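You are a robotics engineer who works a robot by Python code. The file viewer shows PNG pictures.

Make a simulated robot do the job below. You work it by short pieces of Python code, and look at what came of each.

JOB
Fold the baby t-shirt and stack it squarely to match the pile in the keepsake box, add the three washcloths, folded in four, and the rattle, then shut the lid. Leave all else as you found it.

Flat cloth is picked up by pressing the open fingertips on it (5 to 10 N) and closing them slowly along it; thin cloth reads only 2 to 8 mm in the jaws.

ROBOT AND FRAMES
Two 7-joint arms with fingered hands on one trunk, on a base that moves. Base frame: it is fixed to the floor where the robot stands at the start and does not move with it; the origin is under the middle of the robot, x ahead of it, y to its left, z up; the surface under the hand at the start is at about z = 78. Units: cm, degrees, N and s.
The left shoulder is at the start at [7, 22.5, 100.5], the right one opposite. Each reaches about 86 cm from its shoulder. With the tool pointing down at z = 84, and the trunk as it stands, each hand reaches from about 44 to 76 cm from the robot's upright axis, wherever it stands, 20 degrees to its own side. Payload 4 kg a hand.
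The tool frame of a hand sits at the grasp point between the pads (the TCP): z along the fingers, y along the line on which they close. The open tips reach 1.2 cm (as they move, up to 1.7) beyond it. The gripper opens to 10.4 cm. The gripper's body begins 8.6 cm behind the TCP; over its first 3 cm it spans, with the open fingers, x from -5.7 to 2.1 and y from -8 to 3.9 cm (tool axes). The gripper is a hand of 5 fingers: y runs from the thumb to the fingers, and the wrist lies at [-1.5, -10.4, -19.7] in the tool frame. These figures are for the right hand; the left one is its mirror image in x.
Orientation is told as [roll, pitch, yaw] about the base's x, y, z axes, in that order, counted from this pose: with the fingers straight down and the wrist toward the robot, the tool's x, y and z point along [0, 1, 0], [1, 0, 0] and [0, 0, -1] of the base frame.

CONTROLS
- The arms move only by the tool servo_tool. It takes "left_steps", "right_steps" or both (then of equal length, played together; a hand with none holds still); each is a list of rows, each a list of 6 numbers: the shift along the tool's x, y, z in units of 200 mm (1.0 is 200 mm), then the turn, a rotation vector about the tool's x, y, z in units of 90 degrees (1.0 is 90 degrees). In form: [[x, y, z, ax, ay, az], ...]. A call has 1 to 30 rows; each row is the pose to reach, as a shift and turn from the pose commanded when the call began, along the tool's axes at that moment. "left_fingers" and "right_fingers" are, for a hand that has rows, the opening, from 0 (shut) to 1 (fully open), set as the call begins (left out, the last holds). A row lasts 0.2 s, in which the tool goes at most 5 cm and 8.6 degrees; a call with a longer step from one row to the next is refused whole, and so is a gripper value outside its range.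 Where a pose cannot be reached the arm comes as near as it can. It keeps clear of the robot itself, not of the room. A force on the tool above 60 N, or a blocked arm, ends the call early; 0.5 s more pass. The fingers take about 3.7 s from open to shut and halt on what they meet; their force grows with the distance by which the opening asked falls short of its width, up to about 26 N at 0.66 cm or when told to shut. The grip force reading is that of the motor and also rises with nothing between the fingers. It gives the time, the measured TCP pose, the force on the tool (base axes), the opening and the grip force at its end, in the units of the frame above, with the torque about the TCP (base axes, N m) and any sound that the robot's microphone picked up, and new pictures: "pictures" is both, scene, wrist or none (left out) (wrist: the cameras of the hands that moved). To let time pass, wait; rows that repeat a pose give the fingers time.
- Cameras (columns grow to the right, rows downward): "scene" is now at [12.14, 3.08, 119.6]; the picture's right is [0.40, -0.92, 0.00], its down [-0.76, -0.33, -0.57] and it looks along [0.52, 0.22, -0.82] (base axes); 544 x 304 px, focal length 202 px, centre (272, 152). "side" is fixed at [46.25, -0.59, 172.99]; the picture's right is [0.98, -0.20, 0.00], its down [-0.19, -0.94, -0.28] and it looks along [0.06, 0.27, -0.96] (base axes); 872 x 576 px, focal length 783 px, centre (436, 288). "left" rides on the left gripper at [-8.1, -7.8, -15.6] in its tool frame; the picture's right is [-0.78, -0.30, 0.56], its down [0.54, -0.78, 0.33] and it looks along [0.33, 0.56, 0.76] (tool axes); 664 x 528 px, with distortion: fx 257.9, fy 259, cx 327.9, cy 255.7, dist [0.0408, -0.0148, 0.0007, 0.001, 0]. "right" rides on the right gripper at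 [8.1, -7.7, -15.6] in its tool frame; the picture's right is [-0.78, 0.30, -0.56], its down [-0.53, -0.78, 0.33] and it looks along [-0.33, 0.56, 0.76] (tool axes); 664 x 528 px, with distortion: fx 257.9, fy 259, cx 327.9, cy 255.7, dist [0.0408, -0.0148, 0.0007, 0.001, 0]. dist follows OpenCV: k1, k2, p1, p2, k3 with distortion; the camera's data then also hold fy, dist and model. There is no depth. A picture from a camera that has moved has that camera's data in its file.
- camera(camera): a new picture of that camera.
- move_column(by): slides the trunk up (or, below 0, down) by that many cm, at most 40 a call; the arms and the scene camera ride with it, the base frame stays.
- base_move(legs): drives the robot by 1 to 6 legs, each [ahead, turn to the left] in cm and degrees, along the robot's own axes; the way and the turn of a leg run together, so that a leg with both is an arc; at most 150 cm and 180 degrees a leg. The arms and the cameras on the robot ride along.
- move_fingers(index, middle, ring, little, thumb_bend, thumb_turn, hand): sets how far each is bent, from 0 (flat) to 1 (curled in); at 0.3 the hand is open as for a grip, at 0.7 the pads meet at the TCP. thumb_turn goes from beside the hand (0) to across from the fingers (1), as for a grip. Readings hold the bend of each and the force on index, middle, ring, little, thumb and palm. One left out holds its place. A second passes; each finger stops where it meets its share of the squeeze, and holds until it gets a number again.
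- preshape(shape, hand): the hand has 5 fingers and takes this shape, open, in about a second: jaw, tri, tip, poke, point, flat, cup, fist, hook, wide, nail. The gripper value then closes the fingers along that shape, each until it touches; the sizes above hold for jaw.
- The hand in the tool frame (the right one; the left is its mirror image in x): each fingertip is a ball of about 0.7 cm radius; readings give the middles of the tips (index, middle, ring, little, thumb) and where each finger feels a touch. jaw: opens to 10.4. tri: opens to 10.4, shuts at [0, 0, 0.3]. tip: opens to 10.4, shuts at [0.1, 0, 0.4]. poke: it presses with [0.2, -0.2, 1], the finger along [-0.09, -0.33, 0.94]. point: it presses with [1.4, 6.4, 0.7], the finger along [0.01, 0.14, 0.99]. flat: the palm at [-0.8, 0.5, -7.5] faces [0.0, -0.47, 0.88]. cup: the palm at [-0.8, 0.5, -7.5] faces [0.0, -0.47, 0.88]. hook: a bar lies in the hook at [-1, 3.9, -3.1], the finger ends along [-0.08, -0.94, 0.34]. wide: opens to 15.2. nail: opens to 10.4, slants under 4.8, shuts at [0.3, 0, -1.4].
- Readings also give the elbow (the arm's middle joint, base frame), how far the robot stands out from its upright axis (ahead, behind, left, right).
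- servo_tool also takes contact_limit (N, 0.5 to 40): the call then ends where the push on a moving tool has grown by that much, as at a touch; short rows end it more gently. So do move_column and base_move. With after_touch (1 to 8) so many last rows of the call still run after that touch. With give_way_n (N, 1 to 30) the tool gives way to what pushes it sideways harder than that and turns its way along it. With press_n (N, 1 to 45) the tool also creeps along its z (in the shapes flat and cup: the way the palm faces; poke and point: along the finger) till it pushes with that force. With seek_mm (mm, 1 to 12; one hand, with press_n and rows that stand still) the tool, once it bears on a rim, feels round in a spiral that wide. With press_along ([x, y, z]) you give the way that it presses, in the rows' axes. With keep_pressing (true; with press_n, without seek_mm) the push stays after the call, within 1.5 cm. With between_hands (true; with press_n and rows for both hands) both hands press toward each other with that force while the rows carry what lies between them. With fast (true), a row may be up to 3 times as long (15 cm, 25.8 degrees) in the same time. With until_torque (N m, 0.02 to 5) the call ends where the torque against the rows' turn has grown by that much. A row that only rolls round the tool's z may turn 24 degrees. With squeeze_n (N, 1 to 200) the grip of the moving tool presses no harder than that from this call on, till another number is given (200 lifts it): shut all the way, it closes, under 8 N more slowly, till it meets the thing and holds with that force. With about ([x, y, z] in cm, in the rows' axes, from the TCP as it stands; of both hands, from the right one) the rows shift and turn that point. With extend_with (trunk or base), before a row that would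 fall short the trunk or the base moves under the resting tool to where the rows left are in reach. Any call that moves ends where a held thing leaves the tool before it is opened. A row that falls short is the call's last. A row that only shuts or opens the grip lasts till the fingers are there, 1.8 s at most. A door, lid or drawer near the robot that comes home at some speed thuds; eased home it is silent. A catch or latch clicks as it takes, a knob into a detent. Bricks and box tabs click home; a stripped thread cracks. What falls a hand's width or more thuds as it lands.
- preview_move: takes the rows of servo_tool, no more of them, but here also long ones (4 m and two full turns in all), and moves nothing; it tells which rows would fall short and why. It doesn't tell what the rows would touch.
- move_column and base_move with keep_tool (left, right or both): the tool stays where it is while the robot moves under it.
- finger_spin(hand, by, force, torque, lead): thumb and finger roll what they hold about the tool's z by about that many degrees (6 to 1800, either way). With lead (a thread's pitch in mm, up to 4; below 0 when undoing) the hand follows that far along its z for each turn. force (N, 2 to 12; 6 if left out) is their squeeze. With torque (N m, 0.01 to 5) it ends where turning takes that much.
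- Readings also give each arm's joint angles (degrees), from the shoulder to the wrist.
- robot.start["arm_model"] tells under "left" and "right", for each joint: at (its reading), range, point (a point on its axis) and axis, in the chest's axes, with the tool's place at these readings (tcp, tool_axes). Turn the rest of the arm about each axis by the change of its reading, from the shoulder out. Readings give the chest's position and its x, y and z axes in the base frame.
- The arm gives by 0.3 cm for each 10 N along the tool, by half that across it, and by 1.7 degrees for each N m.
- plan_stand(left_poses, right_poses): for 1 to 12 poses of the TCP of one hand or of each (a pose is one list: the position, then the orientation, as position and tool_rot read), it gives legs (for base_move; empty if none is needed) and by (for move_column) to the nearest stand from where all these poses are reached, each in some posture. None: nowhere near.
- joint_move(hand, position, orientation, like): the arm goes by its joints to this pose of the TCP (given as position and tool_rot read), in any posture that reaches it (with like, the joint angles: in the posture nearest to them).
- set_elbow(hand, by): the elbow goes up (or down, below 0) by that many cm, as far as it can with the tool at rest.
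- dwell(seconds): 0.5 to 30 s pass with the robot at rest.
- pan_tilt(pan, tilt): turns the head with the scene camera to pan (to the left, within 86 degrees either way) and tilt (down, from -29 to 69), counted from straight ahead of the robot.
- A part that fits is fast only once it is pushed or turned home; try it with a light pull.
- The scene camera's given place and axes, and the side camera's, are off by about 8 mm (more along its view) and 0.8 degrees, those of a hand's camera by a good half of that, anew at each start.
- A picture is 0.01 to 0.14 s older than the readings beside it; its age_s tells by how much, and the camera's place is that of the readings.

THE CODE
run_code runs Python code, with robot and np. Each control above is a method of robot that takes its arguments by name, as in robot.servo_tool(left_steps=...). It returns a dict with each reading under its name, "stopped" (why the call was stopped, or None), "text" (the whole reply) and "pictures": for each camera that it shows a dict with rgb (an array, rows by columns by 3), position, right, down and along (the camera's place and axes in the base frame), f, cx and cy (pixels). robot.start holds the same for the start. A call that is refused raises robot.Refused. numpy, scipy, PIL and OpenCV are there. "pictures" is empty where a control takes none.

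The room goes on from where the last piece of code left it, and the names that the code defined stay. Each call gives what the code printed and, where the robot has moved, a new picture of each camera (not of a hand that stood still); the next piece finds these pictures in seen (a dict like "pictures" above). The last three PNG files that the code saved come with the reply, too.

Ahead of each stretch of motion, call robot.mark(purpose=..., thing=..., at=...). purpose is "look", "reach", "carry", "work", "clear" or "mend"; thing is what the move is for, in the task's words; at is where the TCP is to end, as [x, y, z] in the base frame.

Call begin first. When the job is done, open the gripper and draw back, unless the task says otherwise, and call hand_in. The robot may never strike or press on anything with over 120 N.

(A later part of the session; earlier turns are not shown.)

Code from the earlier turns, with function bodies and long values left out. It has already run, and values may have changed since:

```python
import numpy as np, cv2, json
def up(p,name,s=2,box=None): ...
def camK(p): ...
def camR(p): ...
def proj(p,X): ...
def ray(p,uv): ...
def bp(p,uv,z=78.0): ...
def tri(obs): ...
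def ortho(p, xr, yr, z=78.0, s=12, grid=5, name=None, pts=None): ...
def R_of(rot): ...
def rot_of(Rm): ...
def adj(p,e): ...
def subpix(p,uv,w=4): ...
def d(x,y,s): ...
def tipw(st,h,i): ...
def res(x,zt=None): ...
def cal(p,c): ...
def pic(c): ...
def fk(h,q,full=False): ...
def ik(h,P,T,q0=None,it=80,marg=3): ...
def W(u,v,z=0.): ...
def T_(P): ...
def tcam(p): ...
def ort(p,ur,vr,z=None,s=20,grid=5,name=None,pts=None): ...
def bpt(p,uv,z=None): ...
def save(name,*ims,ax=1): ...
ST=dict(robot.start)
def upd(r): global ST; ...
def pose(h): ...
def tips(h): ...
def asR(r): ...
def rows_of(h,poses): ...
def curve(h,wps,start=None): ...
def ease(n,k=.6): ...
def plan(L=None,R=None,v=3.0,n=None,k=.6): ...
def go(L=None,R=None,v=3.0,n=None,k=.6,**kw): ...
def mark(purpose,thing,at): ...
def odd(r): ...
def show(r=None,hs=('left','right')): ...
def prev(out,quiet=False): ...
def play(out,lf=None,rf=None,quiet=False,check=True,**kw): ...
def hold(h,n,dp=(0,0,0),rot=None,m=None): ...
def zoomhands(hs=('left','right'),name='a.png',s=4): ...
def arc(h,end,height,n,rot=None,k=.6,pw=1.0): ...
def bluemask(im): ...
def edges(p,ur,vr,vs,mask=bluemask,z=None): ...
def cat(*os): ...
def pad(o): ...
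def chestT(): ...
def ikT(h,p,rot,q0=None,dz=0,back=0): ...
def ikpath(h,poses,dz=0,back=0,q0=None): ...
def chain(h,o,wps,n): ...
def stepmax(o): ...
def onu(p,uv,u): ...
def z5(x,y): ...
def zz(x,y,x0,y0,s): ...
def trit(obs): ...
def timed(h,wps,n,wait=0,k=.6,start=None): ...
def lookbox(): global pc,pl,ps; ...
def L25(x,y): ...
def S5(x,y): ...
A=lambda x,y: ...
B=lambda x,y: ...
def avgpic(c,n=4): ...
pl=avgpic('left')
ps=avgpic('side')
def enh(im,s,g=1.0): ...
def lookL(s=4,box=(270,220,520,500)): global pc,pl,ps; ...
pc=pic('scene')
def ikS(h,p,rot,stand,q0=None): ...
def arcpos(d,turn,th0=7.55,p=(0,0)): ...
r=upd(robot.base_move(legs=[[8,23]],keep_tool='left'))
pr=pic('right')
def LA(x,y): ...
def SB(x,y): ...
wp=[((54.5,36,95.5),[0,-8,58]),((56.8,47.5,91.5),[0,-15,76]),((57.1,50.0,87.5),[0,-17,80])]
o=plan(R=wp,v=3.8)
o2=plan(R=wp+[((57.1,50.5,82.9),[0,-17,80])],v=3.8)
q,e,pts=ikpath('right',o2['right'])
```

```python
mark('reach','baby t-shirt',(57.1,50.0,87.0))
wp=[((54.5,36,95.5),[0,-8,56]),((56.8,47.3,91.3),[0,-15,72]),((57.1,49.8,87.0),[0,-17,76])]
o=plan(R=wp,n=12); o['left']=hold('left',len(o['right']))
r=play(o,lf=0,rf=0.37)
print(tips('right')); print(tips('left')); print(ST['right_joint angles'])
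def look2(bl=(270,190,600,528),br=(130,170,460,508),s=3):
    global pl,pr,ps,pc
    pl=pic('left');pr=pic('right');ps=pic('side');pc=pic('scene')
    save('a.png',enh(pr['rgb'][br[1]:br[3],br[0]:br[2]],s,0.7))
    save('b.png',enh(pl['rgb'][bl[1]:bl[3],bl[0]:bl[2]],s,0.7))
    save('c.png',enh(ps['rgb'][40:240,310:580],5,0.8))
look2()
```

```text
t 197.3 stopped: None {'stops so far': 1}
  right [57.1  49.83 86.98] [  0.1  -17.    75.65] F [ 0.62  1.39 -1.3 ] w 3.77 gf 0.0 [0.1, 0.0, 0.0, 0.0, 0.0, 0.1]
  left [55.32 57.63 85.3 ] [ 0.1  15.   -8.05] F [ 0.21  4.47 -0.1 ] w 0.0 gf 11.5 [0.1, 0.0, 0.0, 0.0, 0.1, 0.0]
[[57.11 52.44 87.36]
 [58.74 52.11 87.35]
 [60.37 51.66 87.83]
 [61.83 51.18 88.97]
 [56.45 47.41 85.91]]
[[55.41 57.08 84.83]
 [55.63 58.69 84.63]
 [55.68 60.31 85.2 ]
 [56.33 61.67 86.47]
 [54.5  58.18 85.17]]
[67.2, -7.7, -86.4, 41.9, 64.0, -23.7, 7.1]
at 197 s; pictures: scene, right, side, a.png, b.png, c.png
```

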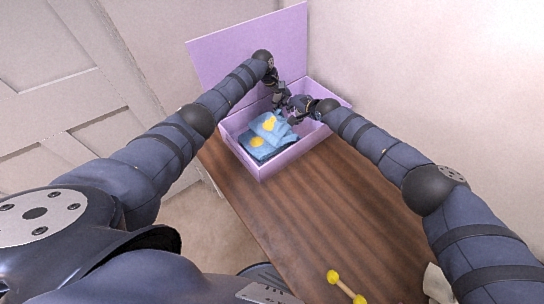

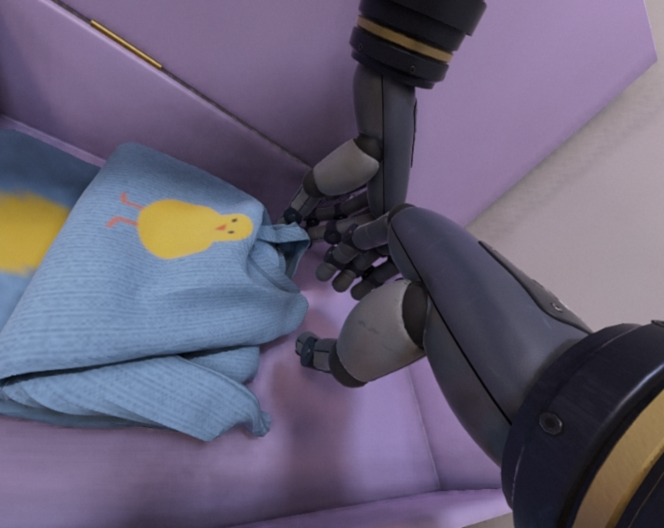

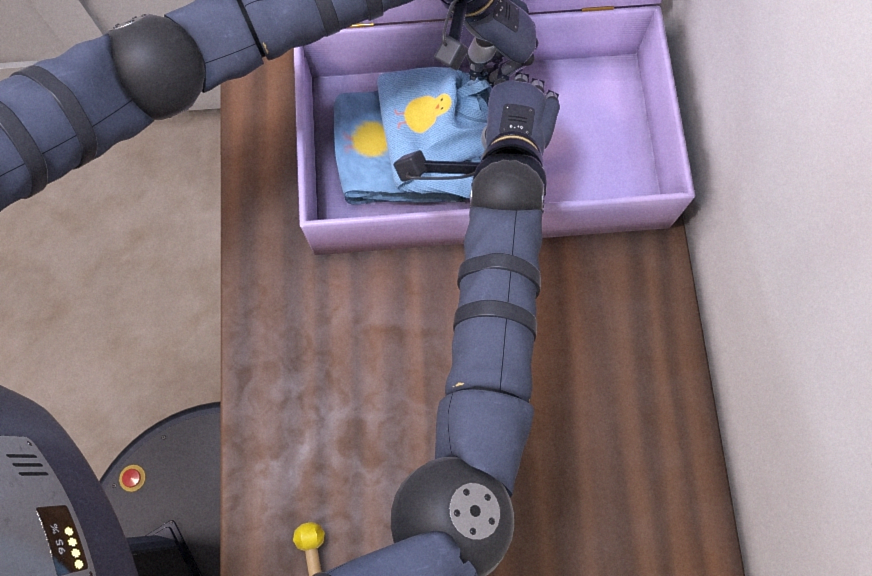

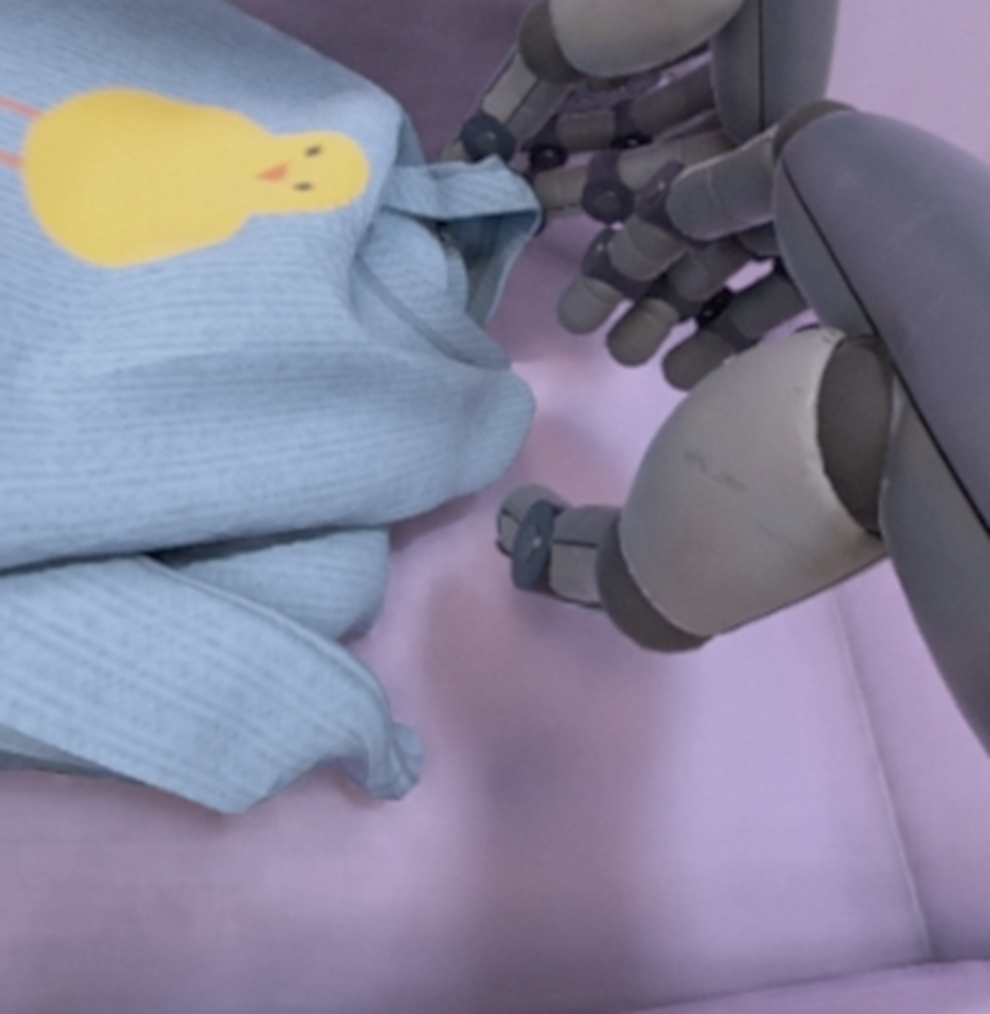

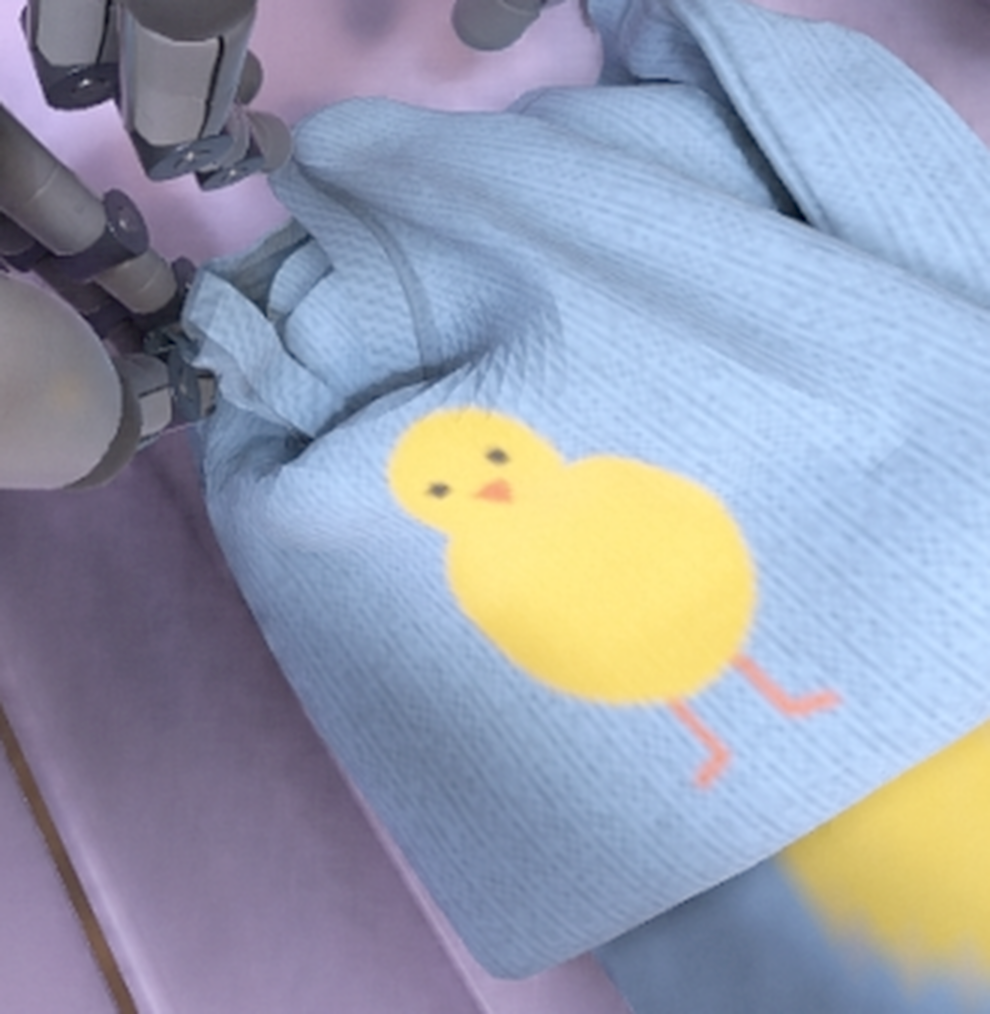

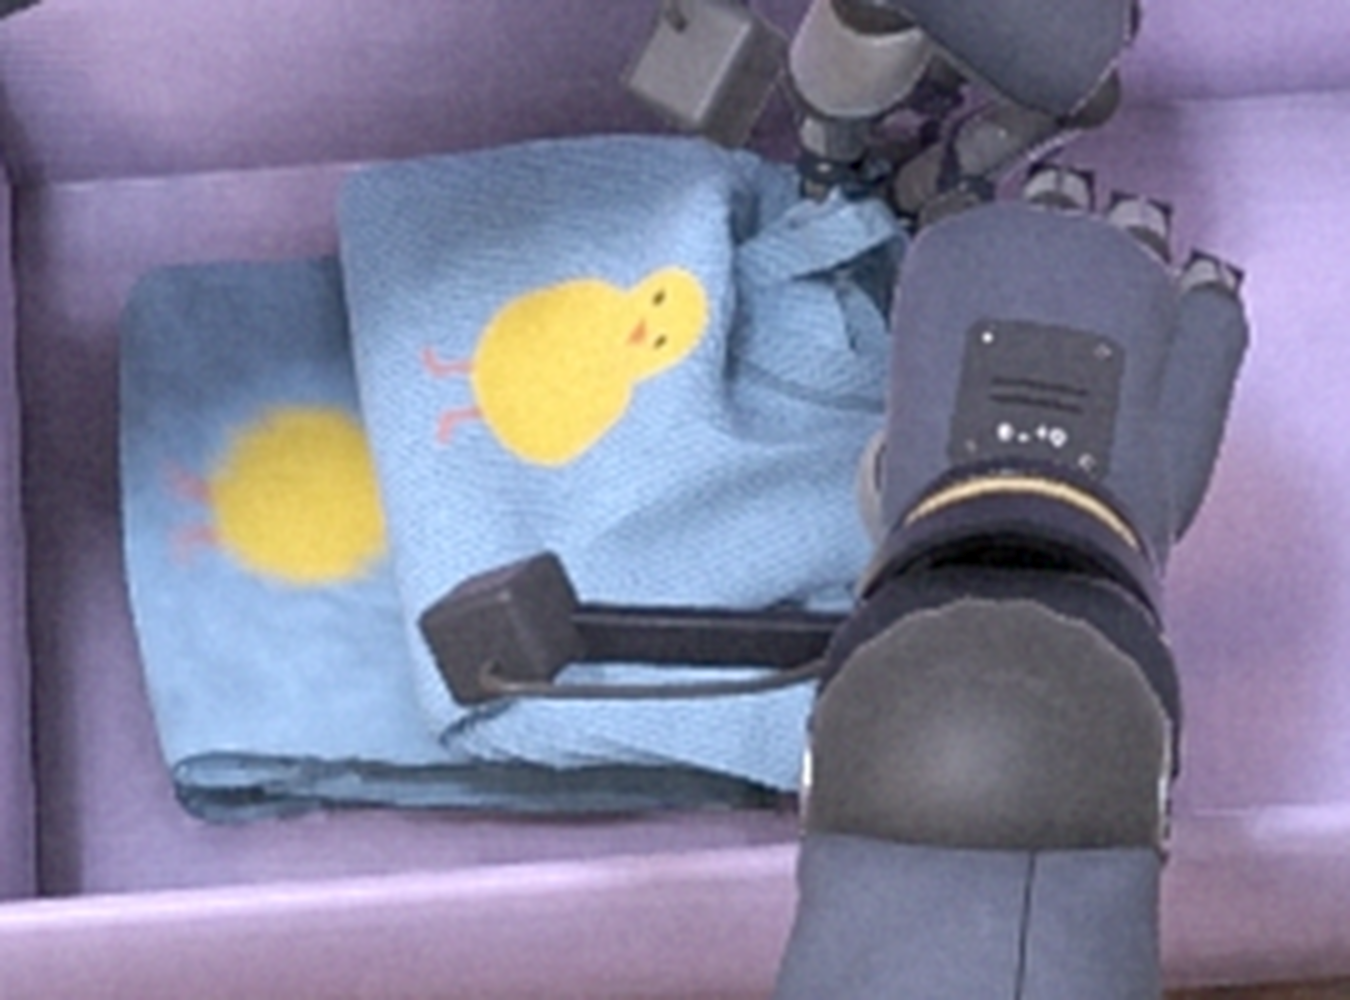

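```python
def LB(x,y): return (pl,zz(x,y,270,190,3))
def RA(x,y): return (pr,zz(x,y,130,170,3))
for nm,a,b in [('beak',(275,175),(494,493)),('seam end',(510,372),(297,160)),('tipmax',(533,405),(320,110)),('outer',(490,480),(375,98)),('edge/hem',(388,527),(525,110)),('bandtip',(500,345),(270,178)),('lband',(538,212),(203,268)),('flap/wing',(148,556),(800,218))]:
    print(nm,trit([RA(*a),LB(*b)]))
def dots(p,P,s=1,box=None,g=.7):
    q=tcam(p); im=p['rgb'] if box is None else p['rgb'][box[1]:box[3],box[0]:box[2]]
    im=enh(im,s,g).copy(); o_=np.array(box[:2] if box is not None else (0,0))
    for i,x in enumerate(P):
        uv=(np.array(proj(q,np.array(x,float))).ravel()[:2]-o_+.5)*s
        cv2.circle(im,tuple(int(a) for a in uv),5,(255,0,0),2); cv2.putText(im,str(i),(int(uv[0])+6,int(uv[1])-6),0,.6,(255,0,0),2)
    return im
P=[(56.6,48.2,81.9),(57.0,53.0,83.4),(56.9,50.6,82.9),(58.1,50.7,81.4),(57.9,52.8,83.3),(54.4,48.2,83.45)]
save('a.png',dots(pr,P,6,(220,220,360,380)),dots(pl,P,6,(330,190,470,350)))
```

```text
beak (array([49.17, 53.55, 86.26]), [[-0.9, -0.8], [-0.5, -1.5]])
seam end (array([57.67, 53.02, 82.93]), [[-0.4, -0.2], [-0.1, -0.5]])
tipmax (array([58.03, 51.68, 83.57]), [[-0.3, -0.2], [-0.1, -0.4]])
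outer (array([58.22, 50.54, 81.  ]), [[-0.6, -0.3], [-0.2, -0.7]])
edge/hem (array([55.01, 48.19, 81.73]), [[1.6, 0.9], [0.5, 1.8]])
bandtip (array([57.68, 54.  , 82.69]), [[1.6, 0.9], [0.6, 2.0]])
lband (array([55.85, 55.44, 86.99]), [[-0.9, -0.6], [-0.3, -1.4]])
flap/wing (array([49.73, 46.21, 83.  ]), [[2.7, 1.5], [1.2, 2.7]])
at 197 s; pictures: a.png
```

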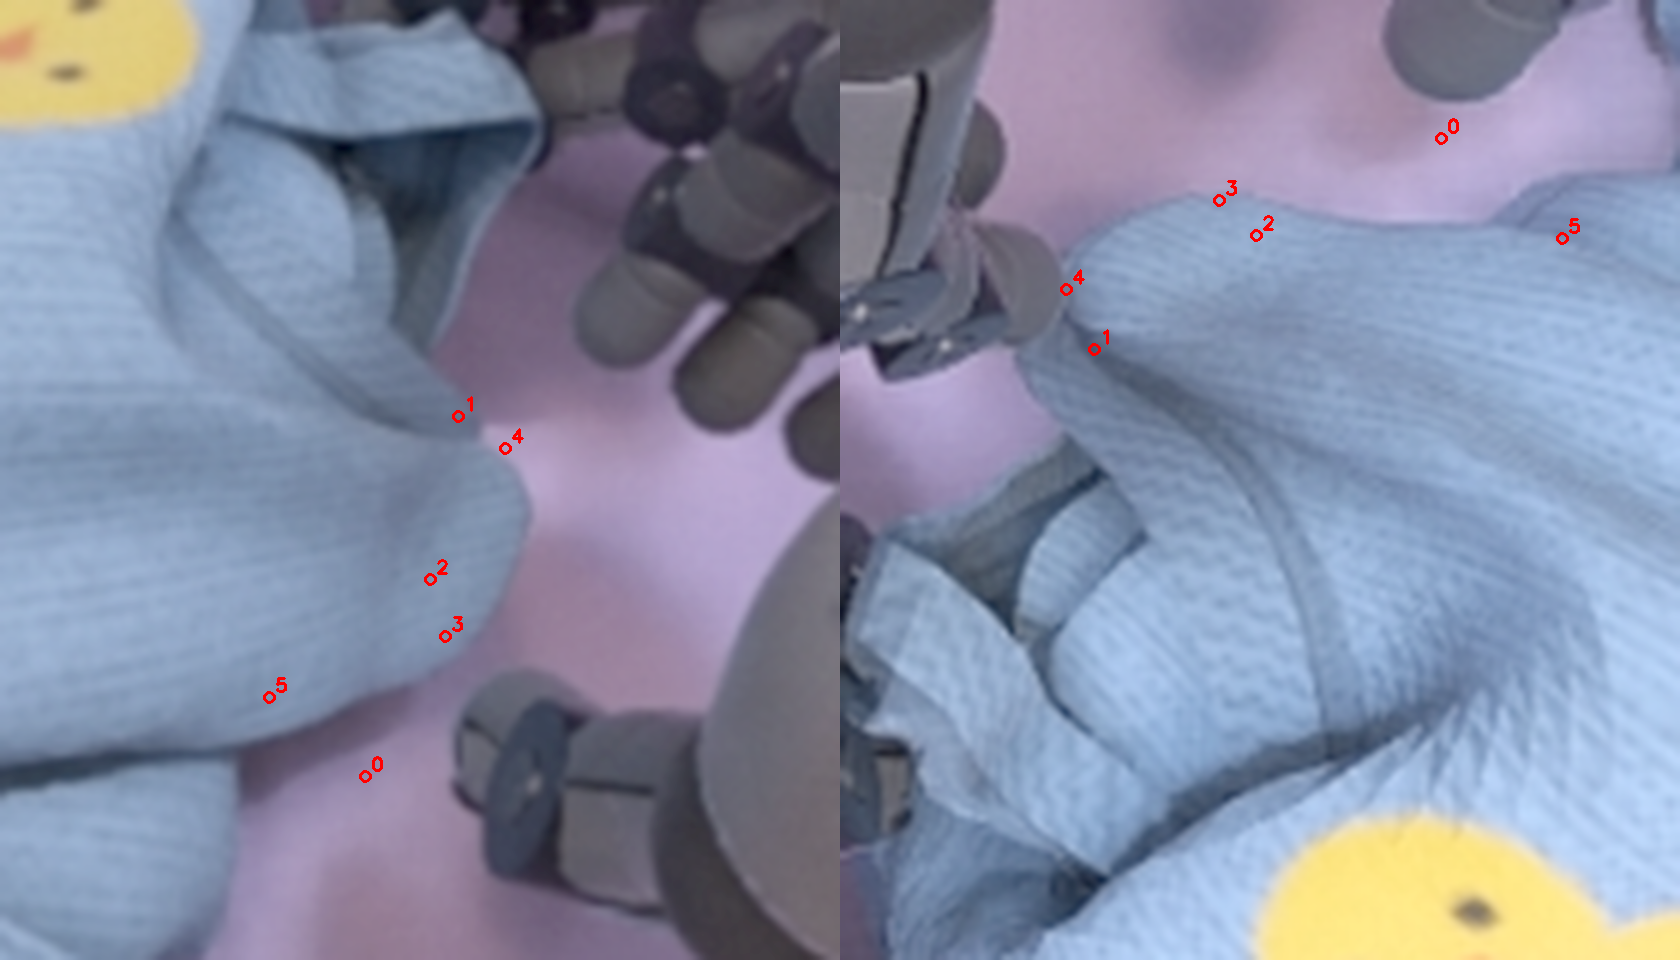

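```python
mark('reach','baby t-shirt',(57.1,50.7,82.4))
o=plan(R=[((57.2,50.3,84.3),[0,-17,75]),((57.15,50.6,82.45),[0,-17,74])],n=5)
r=play(o,contact_limit=None) if False else play(o)
print(tips('right'))
r=play({'right':hold('right',7,(-.05,.2,0),m=5)},rf=0)
print(tips('right')); print(ST['right_joint angles'])
look2(br=(130,150,460,488))
```

```text
t 198.7 stopped: None {'stops so far': 1}
  right [57.15 50.55 82.45] [ -0.2  -16.8   74.55] F [-0.13  2.5  -1.5 ] w 3.77 gf 0.1 [0.1, 0.0, 0.0, 0.0, 0.0, 0.0]
[[57.22 53.16 82.82]
 [58.85 52.79 82.82]
 [60.46 52.31 83.3 ]
 [61.91 51.8  84.46]
 [56.46 48.14 81.39]]
t 202.0 stopped: None {'stops so far': 1}
  right [57.12 50.79 82.49] [ -0.3  -16.8   74.55] F [-0.07  1.3  -2.  ] w 0.0 gf 25.9 [0.0, 0.0, 0.0, 0.0, 0.0, 0.0]
[[56.52 51.52 82.17]
 [57.89 51.06 82.1 ]
 [59.75 50.05 82.49]
 [61.27 49.5  83.71]
 [56.87 50.21 81.98]]
[62.8, -16.8, -82.4, 23.5, 75.8, -18.9, -13.1]
at 202 s; pictures: scene, right, side, a.png, b.png, c.png
```

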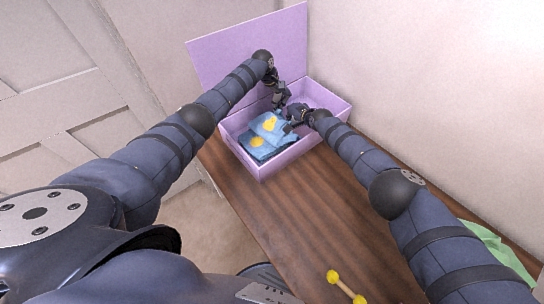

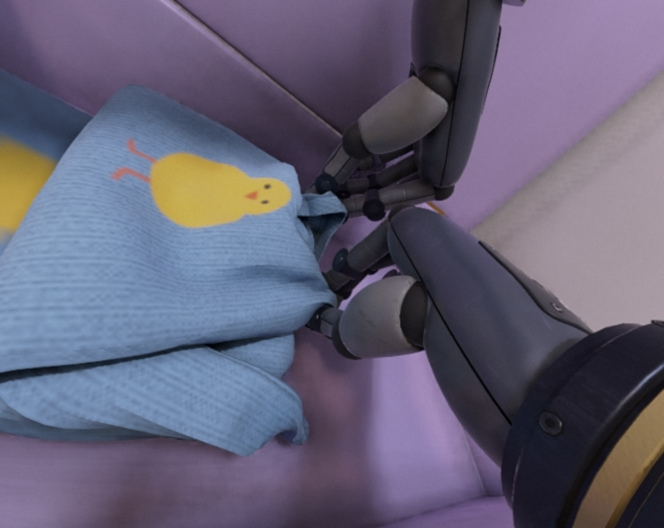

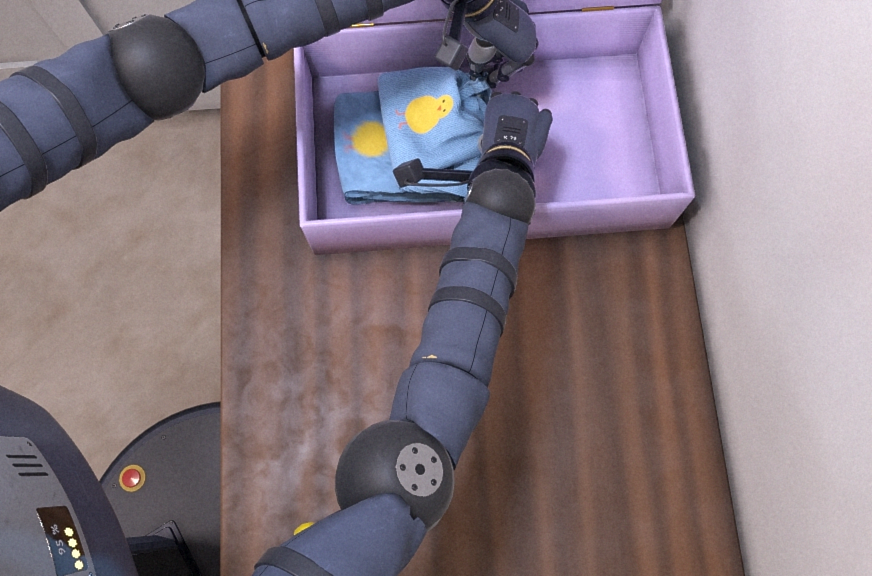

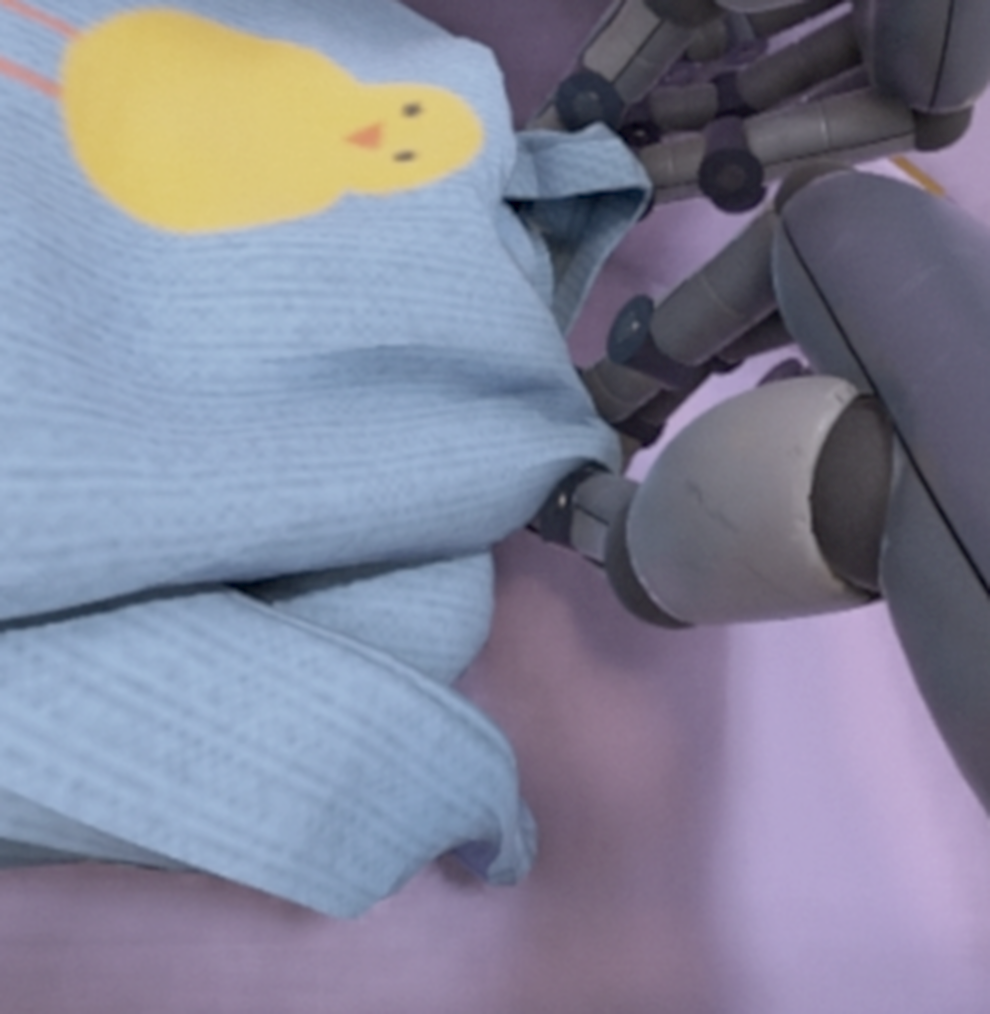

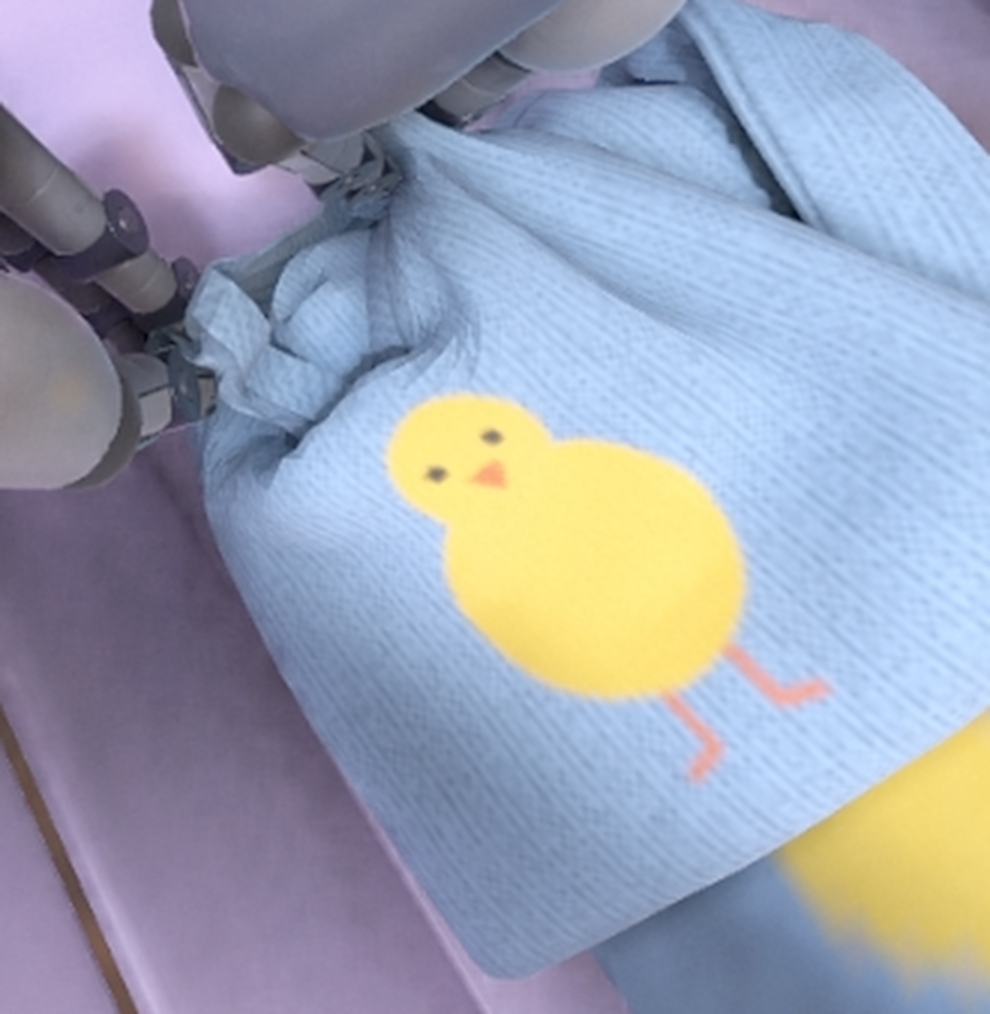

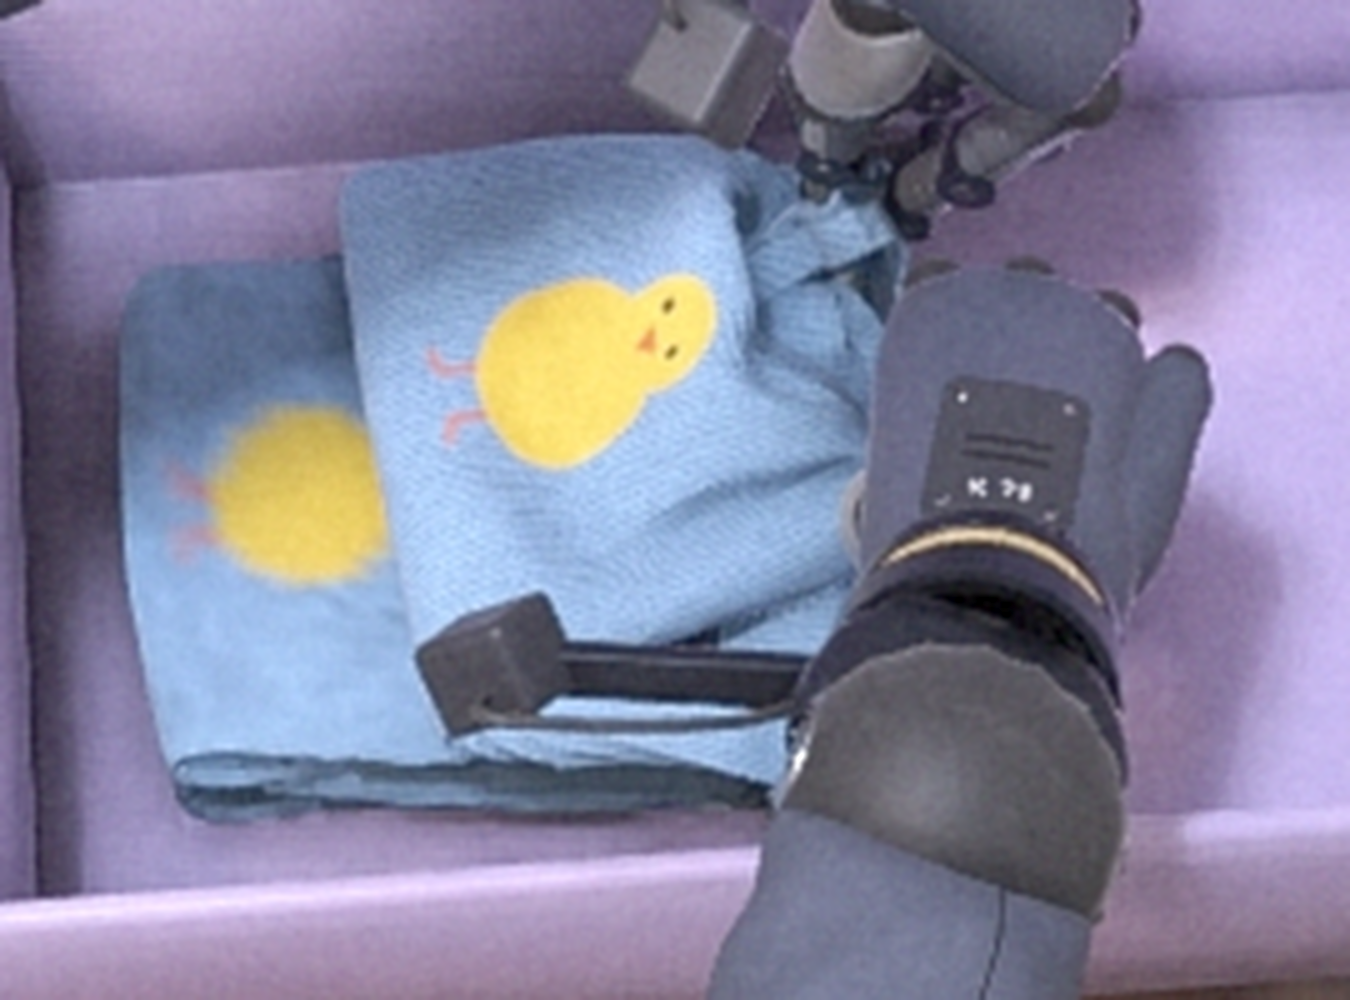

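```python
mark('work','baby t-shirt',(53.0,47.0,90.5))
o=plan(L=[((55.2,57.7,87.5),[0,13,-6]),((53.0,57.9,90.8),[0,8,-3])],R=[((56.3,49.6,86.3),[0,-16,73]),((53.0,47.2,90.8),[0,-14,70])],n=9)
r=play(o)
print(tips('right')); print(tips('left'))
look2(br=(80,120,440,480),bl=(270,170,630,528))
```

```text
t 204.3 stopped: None {'stops so far': 1}
  left [53.   57.91 90.75] [-0.2   8.2  -3.35] F [ 0.2   1.54 -1.2 ] w 0.0 gf 12.3 [0.0, 0.0, 0.0, 0.0, 0.0, 0.1]
  right [53.02 47.12 90.86] [  0.   -14.3   69.95] F [-0.06  2.72 -1.7 ] w 0.0 gf 26.6 [0.2, 0.1, 0.1, 0.0, 0.0, 0.1]
[[52.49 48.   90.53]
 [53.79 47.33 90.45]
 [55.58 46.18 90.85]
 [57.08 45.56 92.06]
 [52.71 46.55 90.38]]
[[53.19 57.36 90.31]
 [53.3  58.98 90.1 ]
 [53.15 60.61 90.63]
 [53.54 62.04 91.95]
 [52.16 58.38 90.51]]
at 204 s; pictures: scene, right, left, side, a.png, b.png, c.png
```

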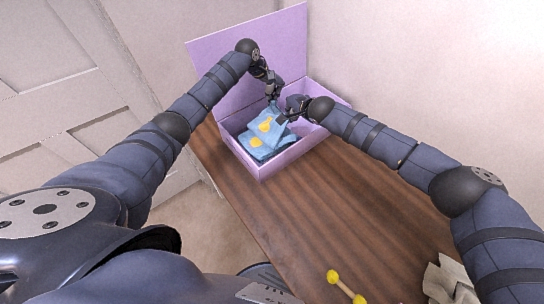

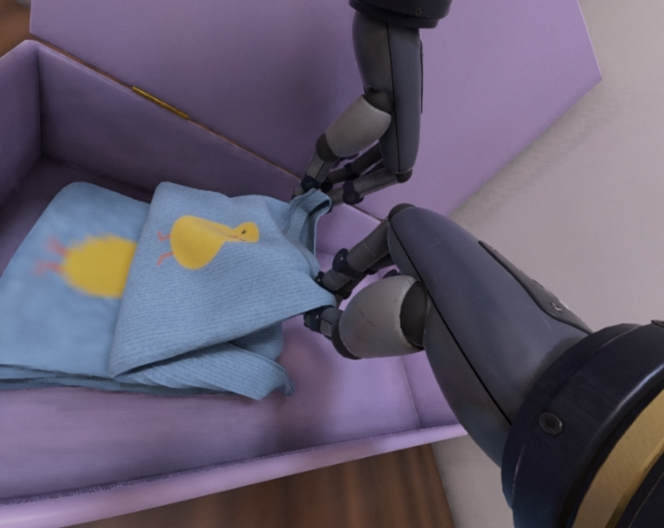

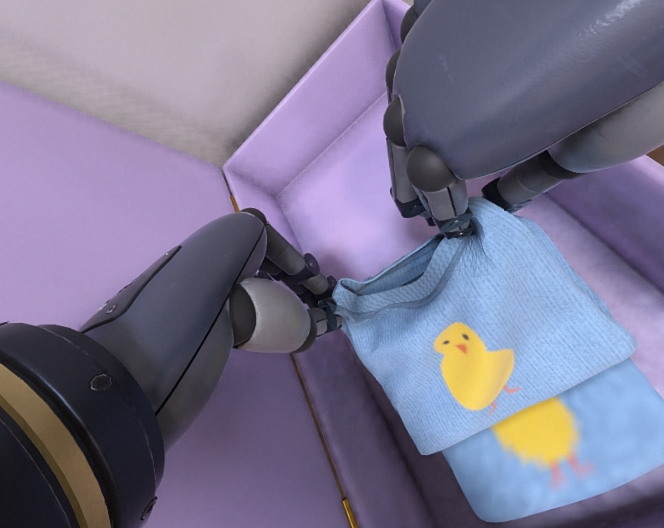

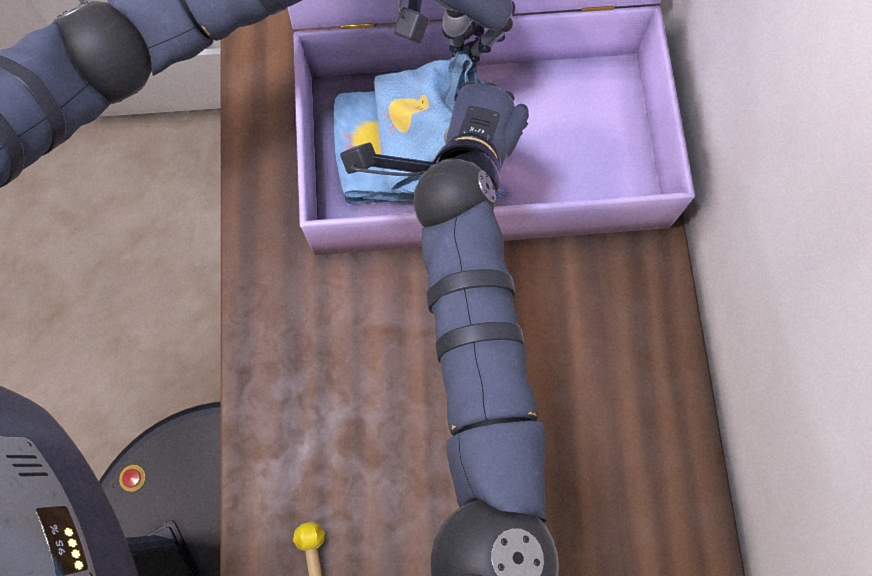

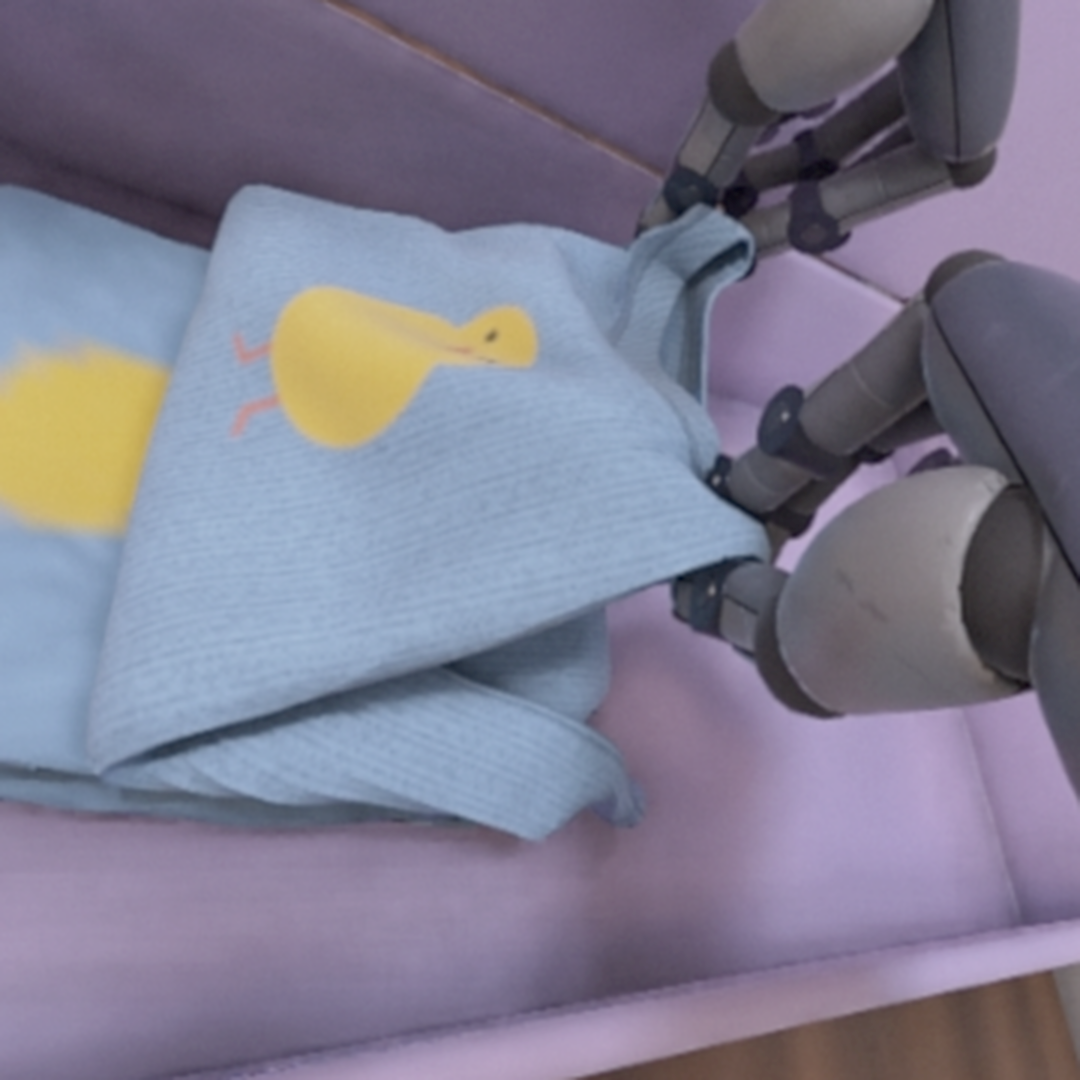

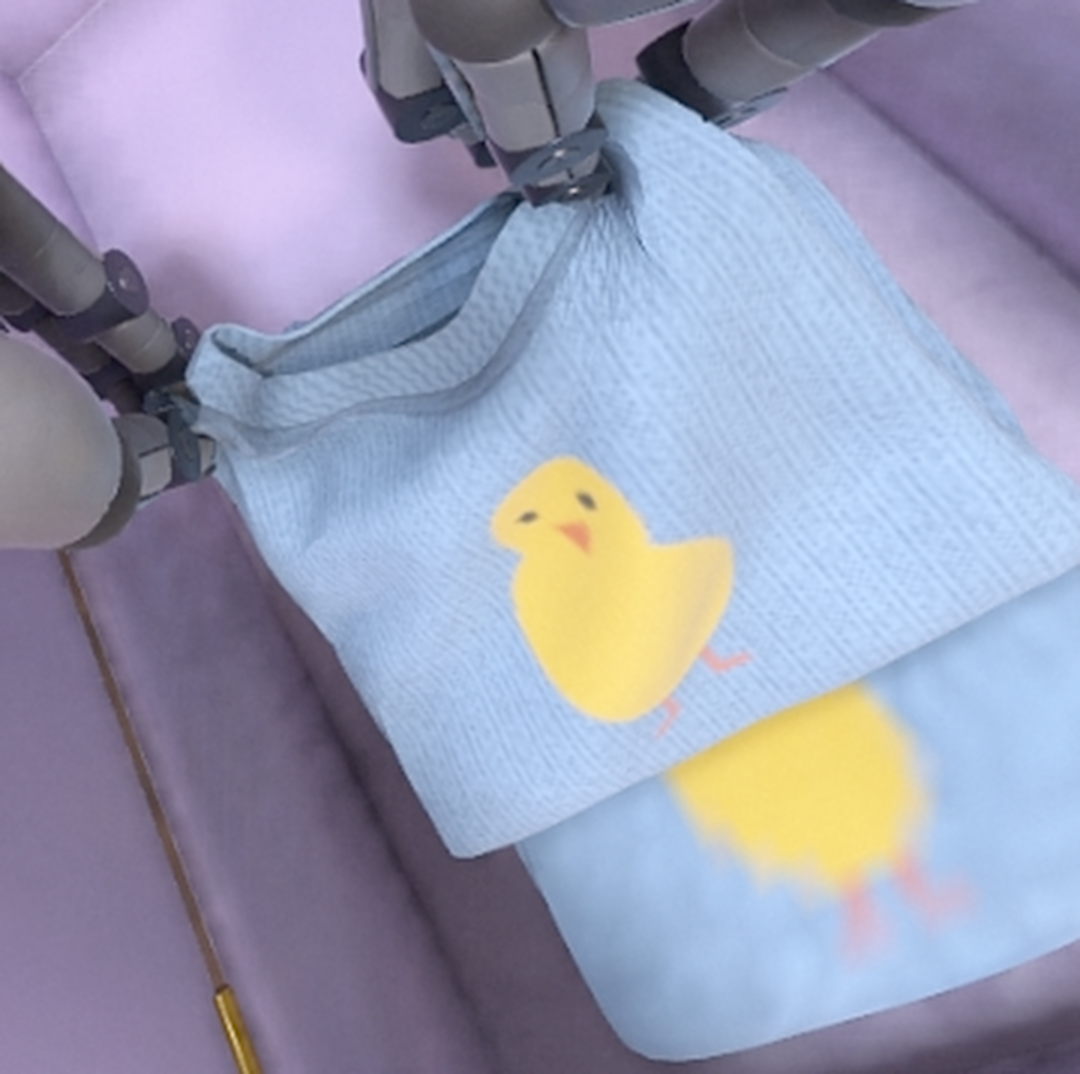

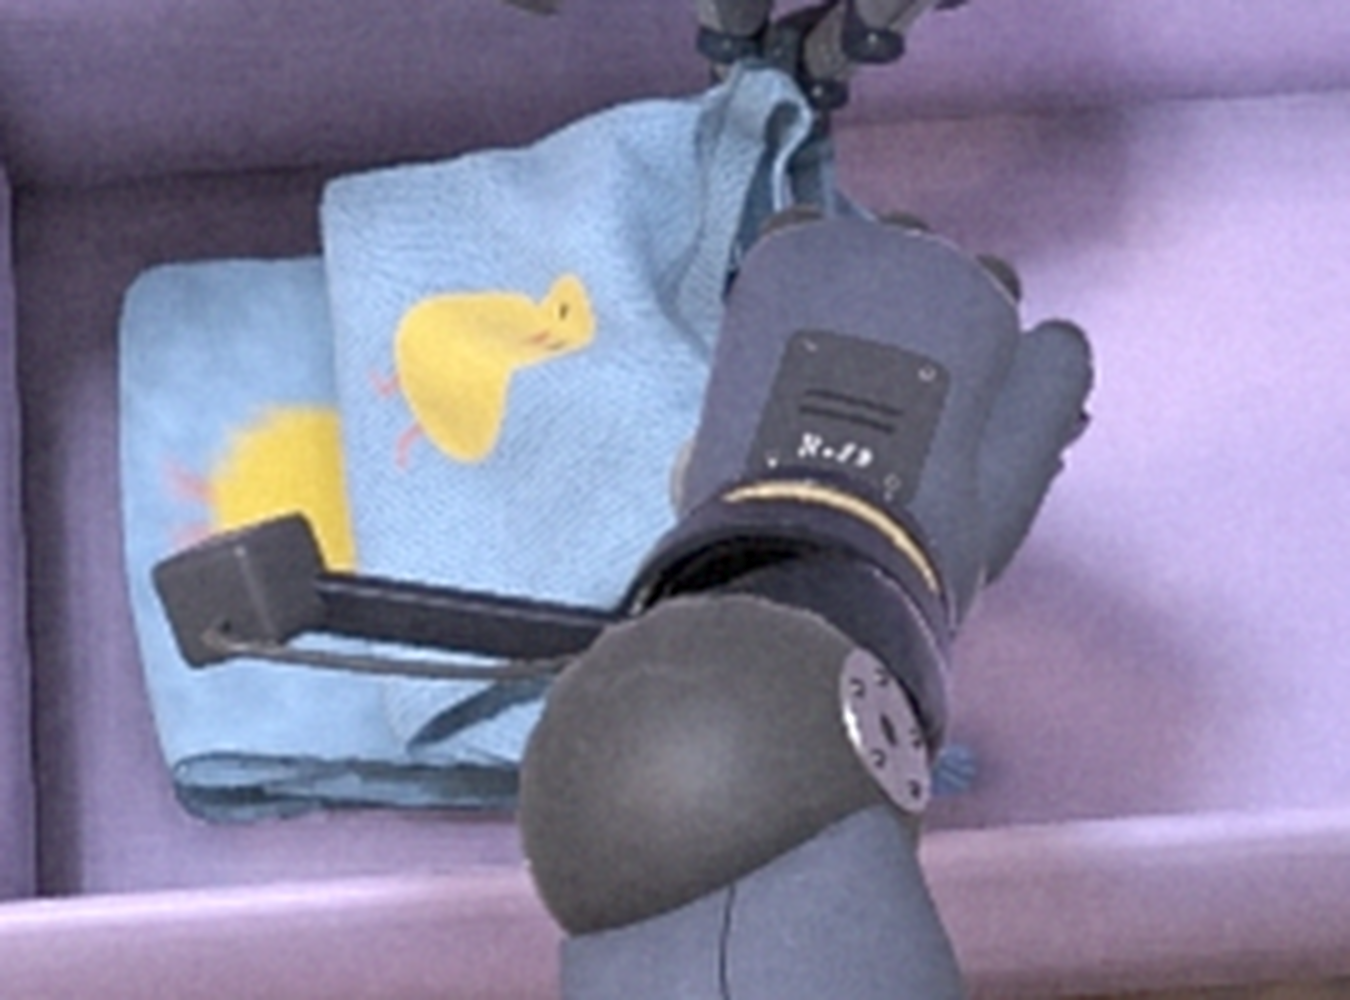

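```python
mark('work','baby t-shirt',(38.5,47.0,96.8))
o=plan(L=[((48.5,57.9,94.8),[0,6,-2]),((43.5,57.9,96.6),[0,3,0]),((38.5,57.9,96.8),[0,0,0])],R=[((48.5,47.0,94.8),[0,-14,70]),((43.5,47.0,96.6),[0,-14,70]),((38.5,47.0,96.8),[0,-14,70])],n=11)
for h in o:
    q,e,pts=ikpath(h,o[h]); print(h,q.round(0),e,pts[3].round(0),pts[5].round(0))
r=play(o)
look2(br=(60,120,460,520),bl=(230,130,630,528))
```

```text
left [ 27.  57. -17. 103.  67. -73.  -7.] 0.04873496548677155 [ -1.  54. 107.] [ 28.  59. 117.]
right [ 71.  -6. -87.  87.  29. -62.  58.] 0.046860356177297335 [ 48.   4. 112.] [ 35.  32. 113.]
t 207.7 stopped: None {'stops so far': 1}
  left [38.52 57.77 96.87] [ 0.1  -0.1   0.25] F [ 1.66  1.93 -0.7 ] w 0.0 gf 11.8 [0.1, 0.0, 0.0, 0.0, 0.1, 0.0]
  right [38.5  47.12 96.85] [  0.2  -13.9   69.95] F [-0.17  1.29 -2.1 ] w 0.0 gf 26.0 [0.0, 0.0, 0.1, 0.1, 0.0, 0.0]
at 208 s; pictures: scene, right, left, side, a.png, b.png, c.png
```

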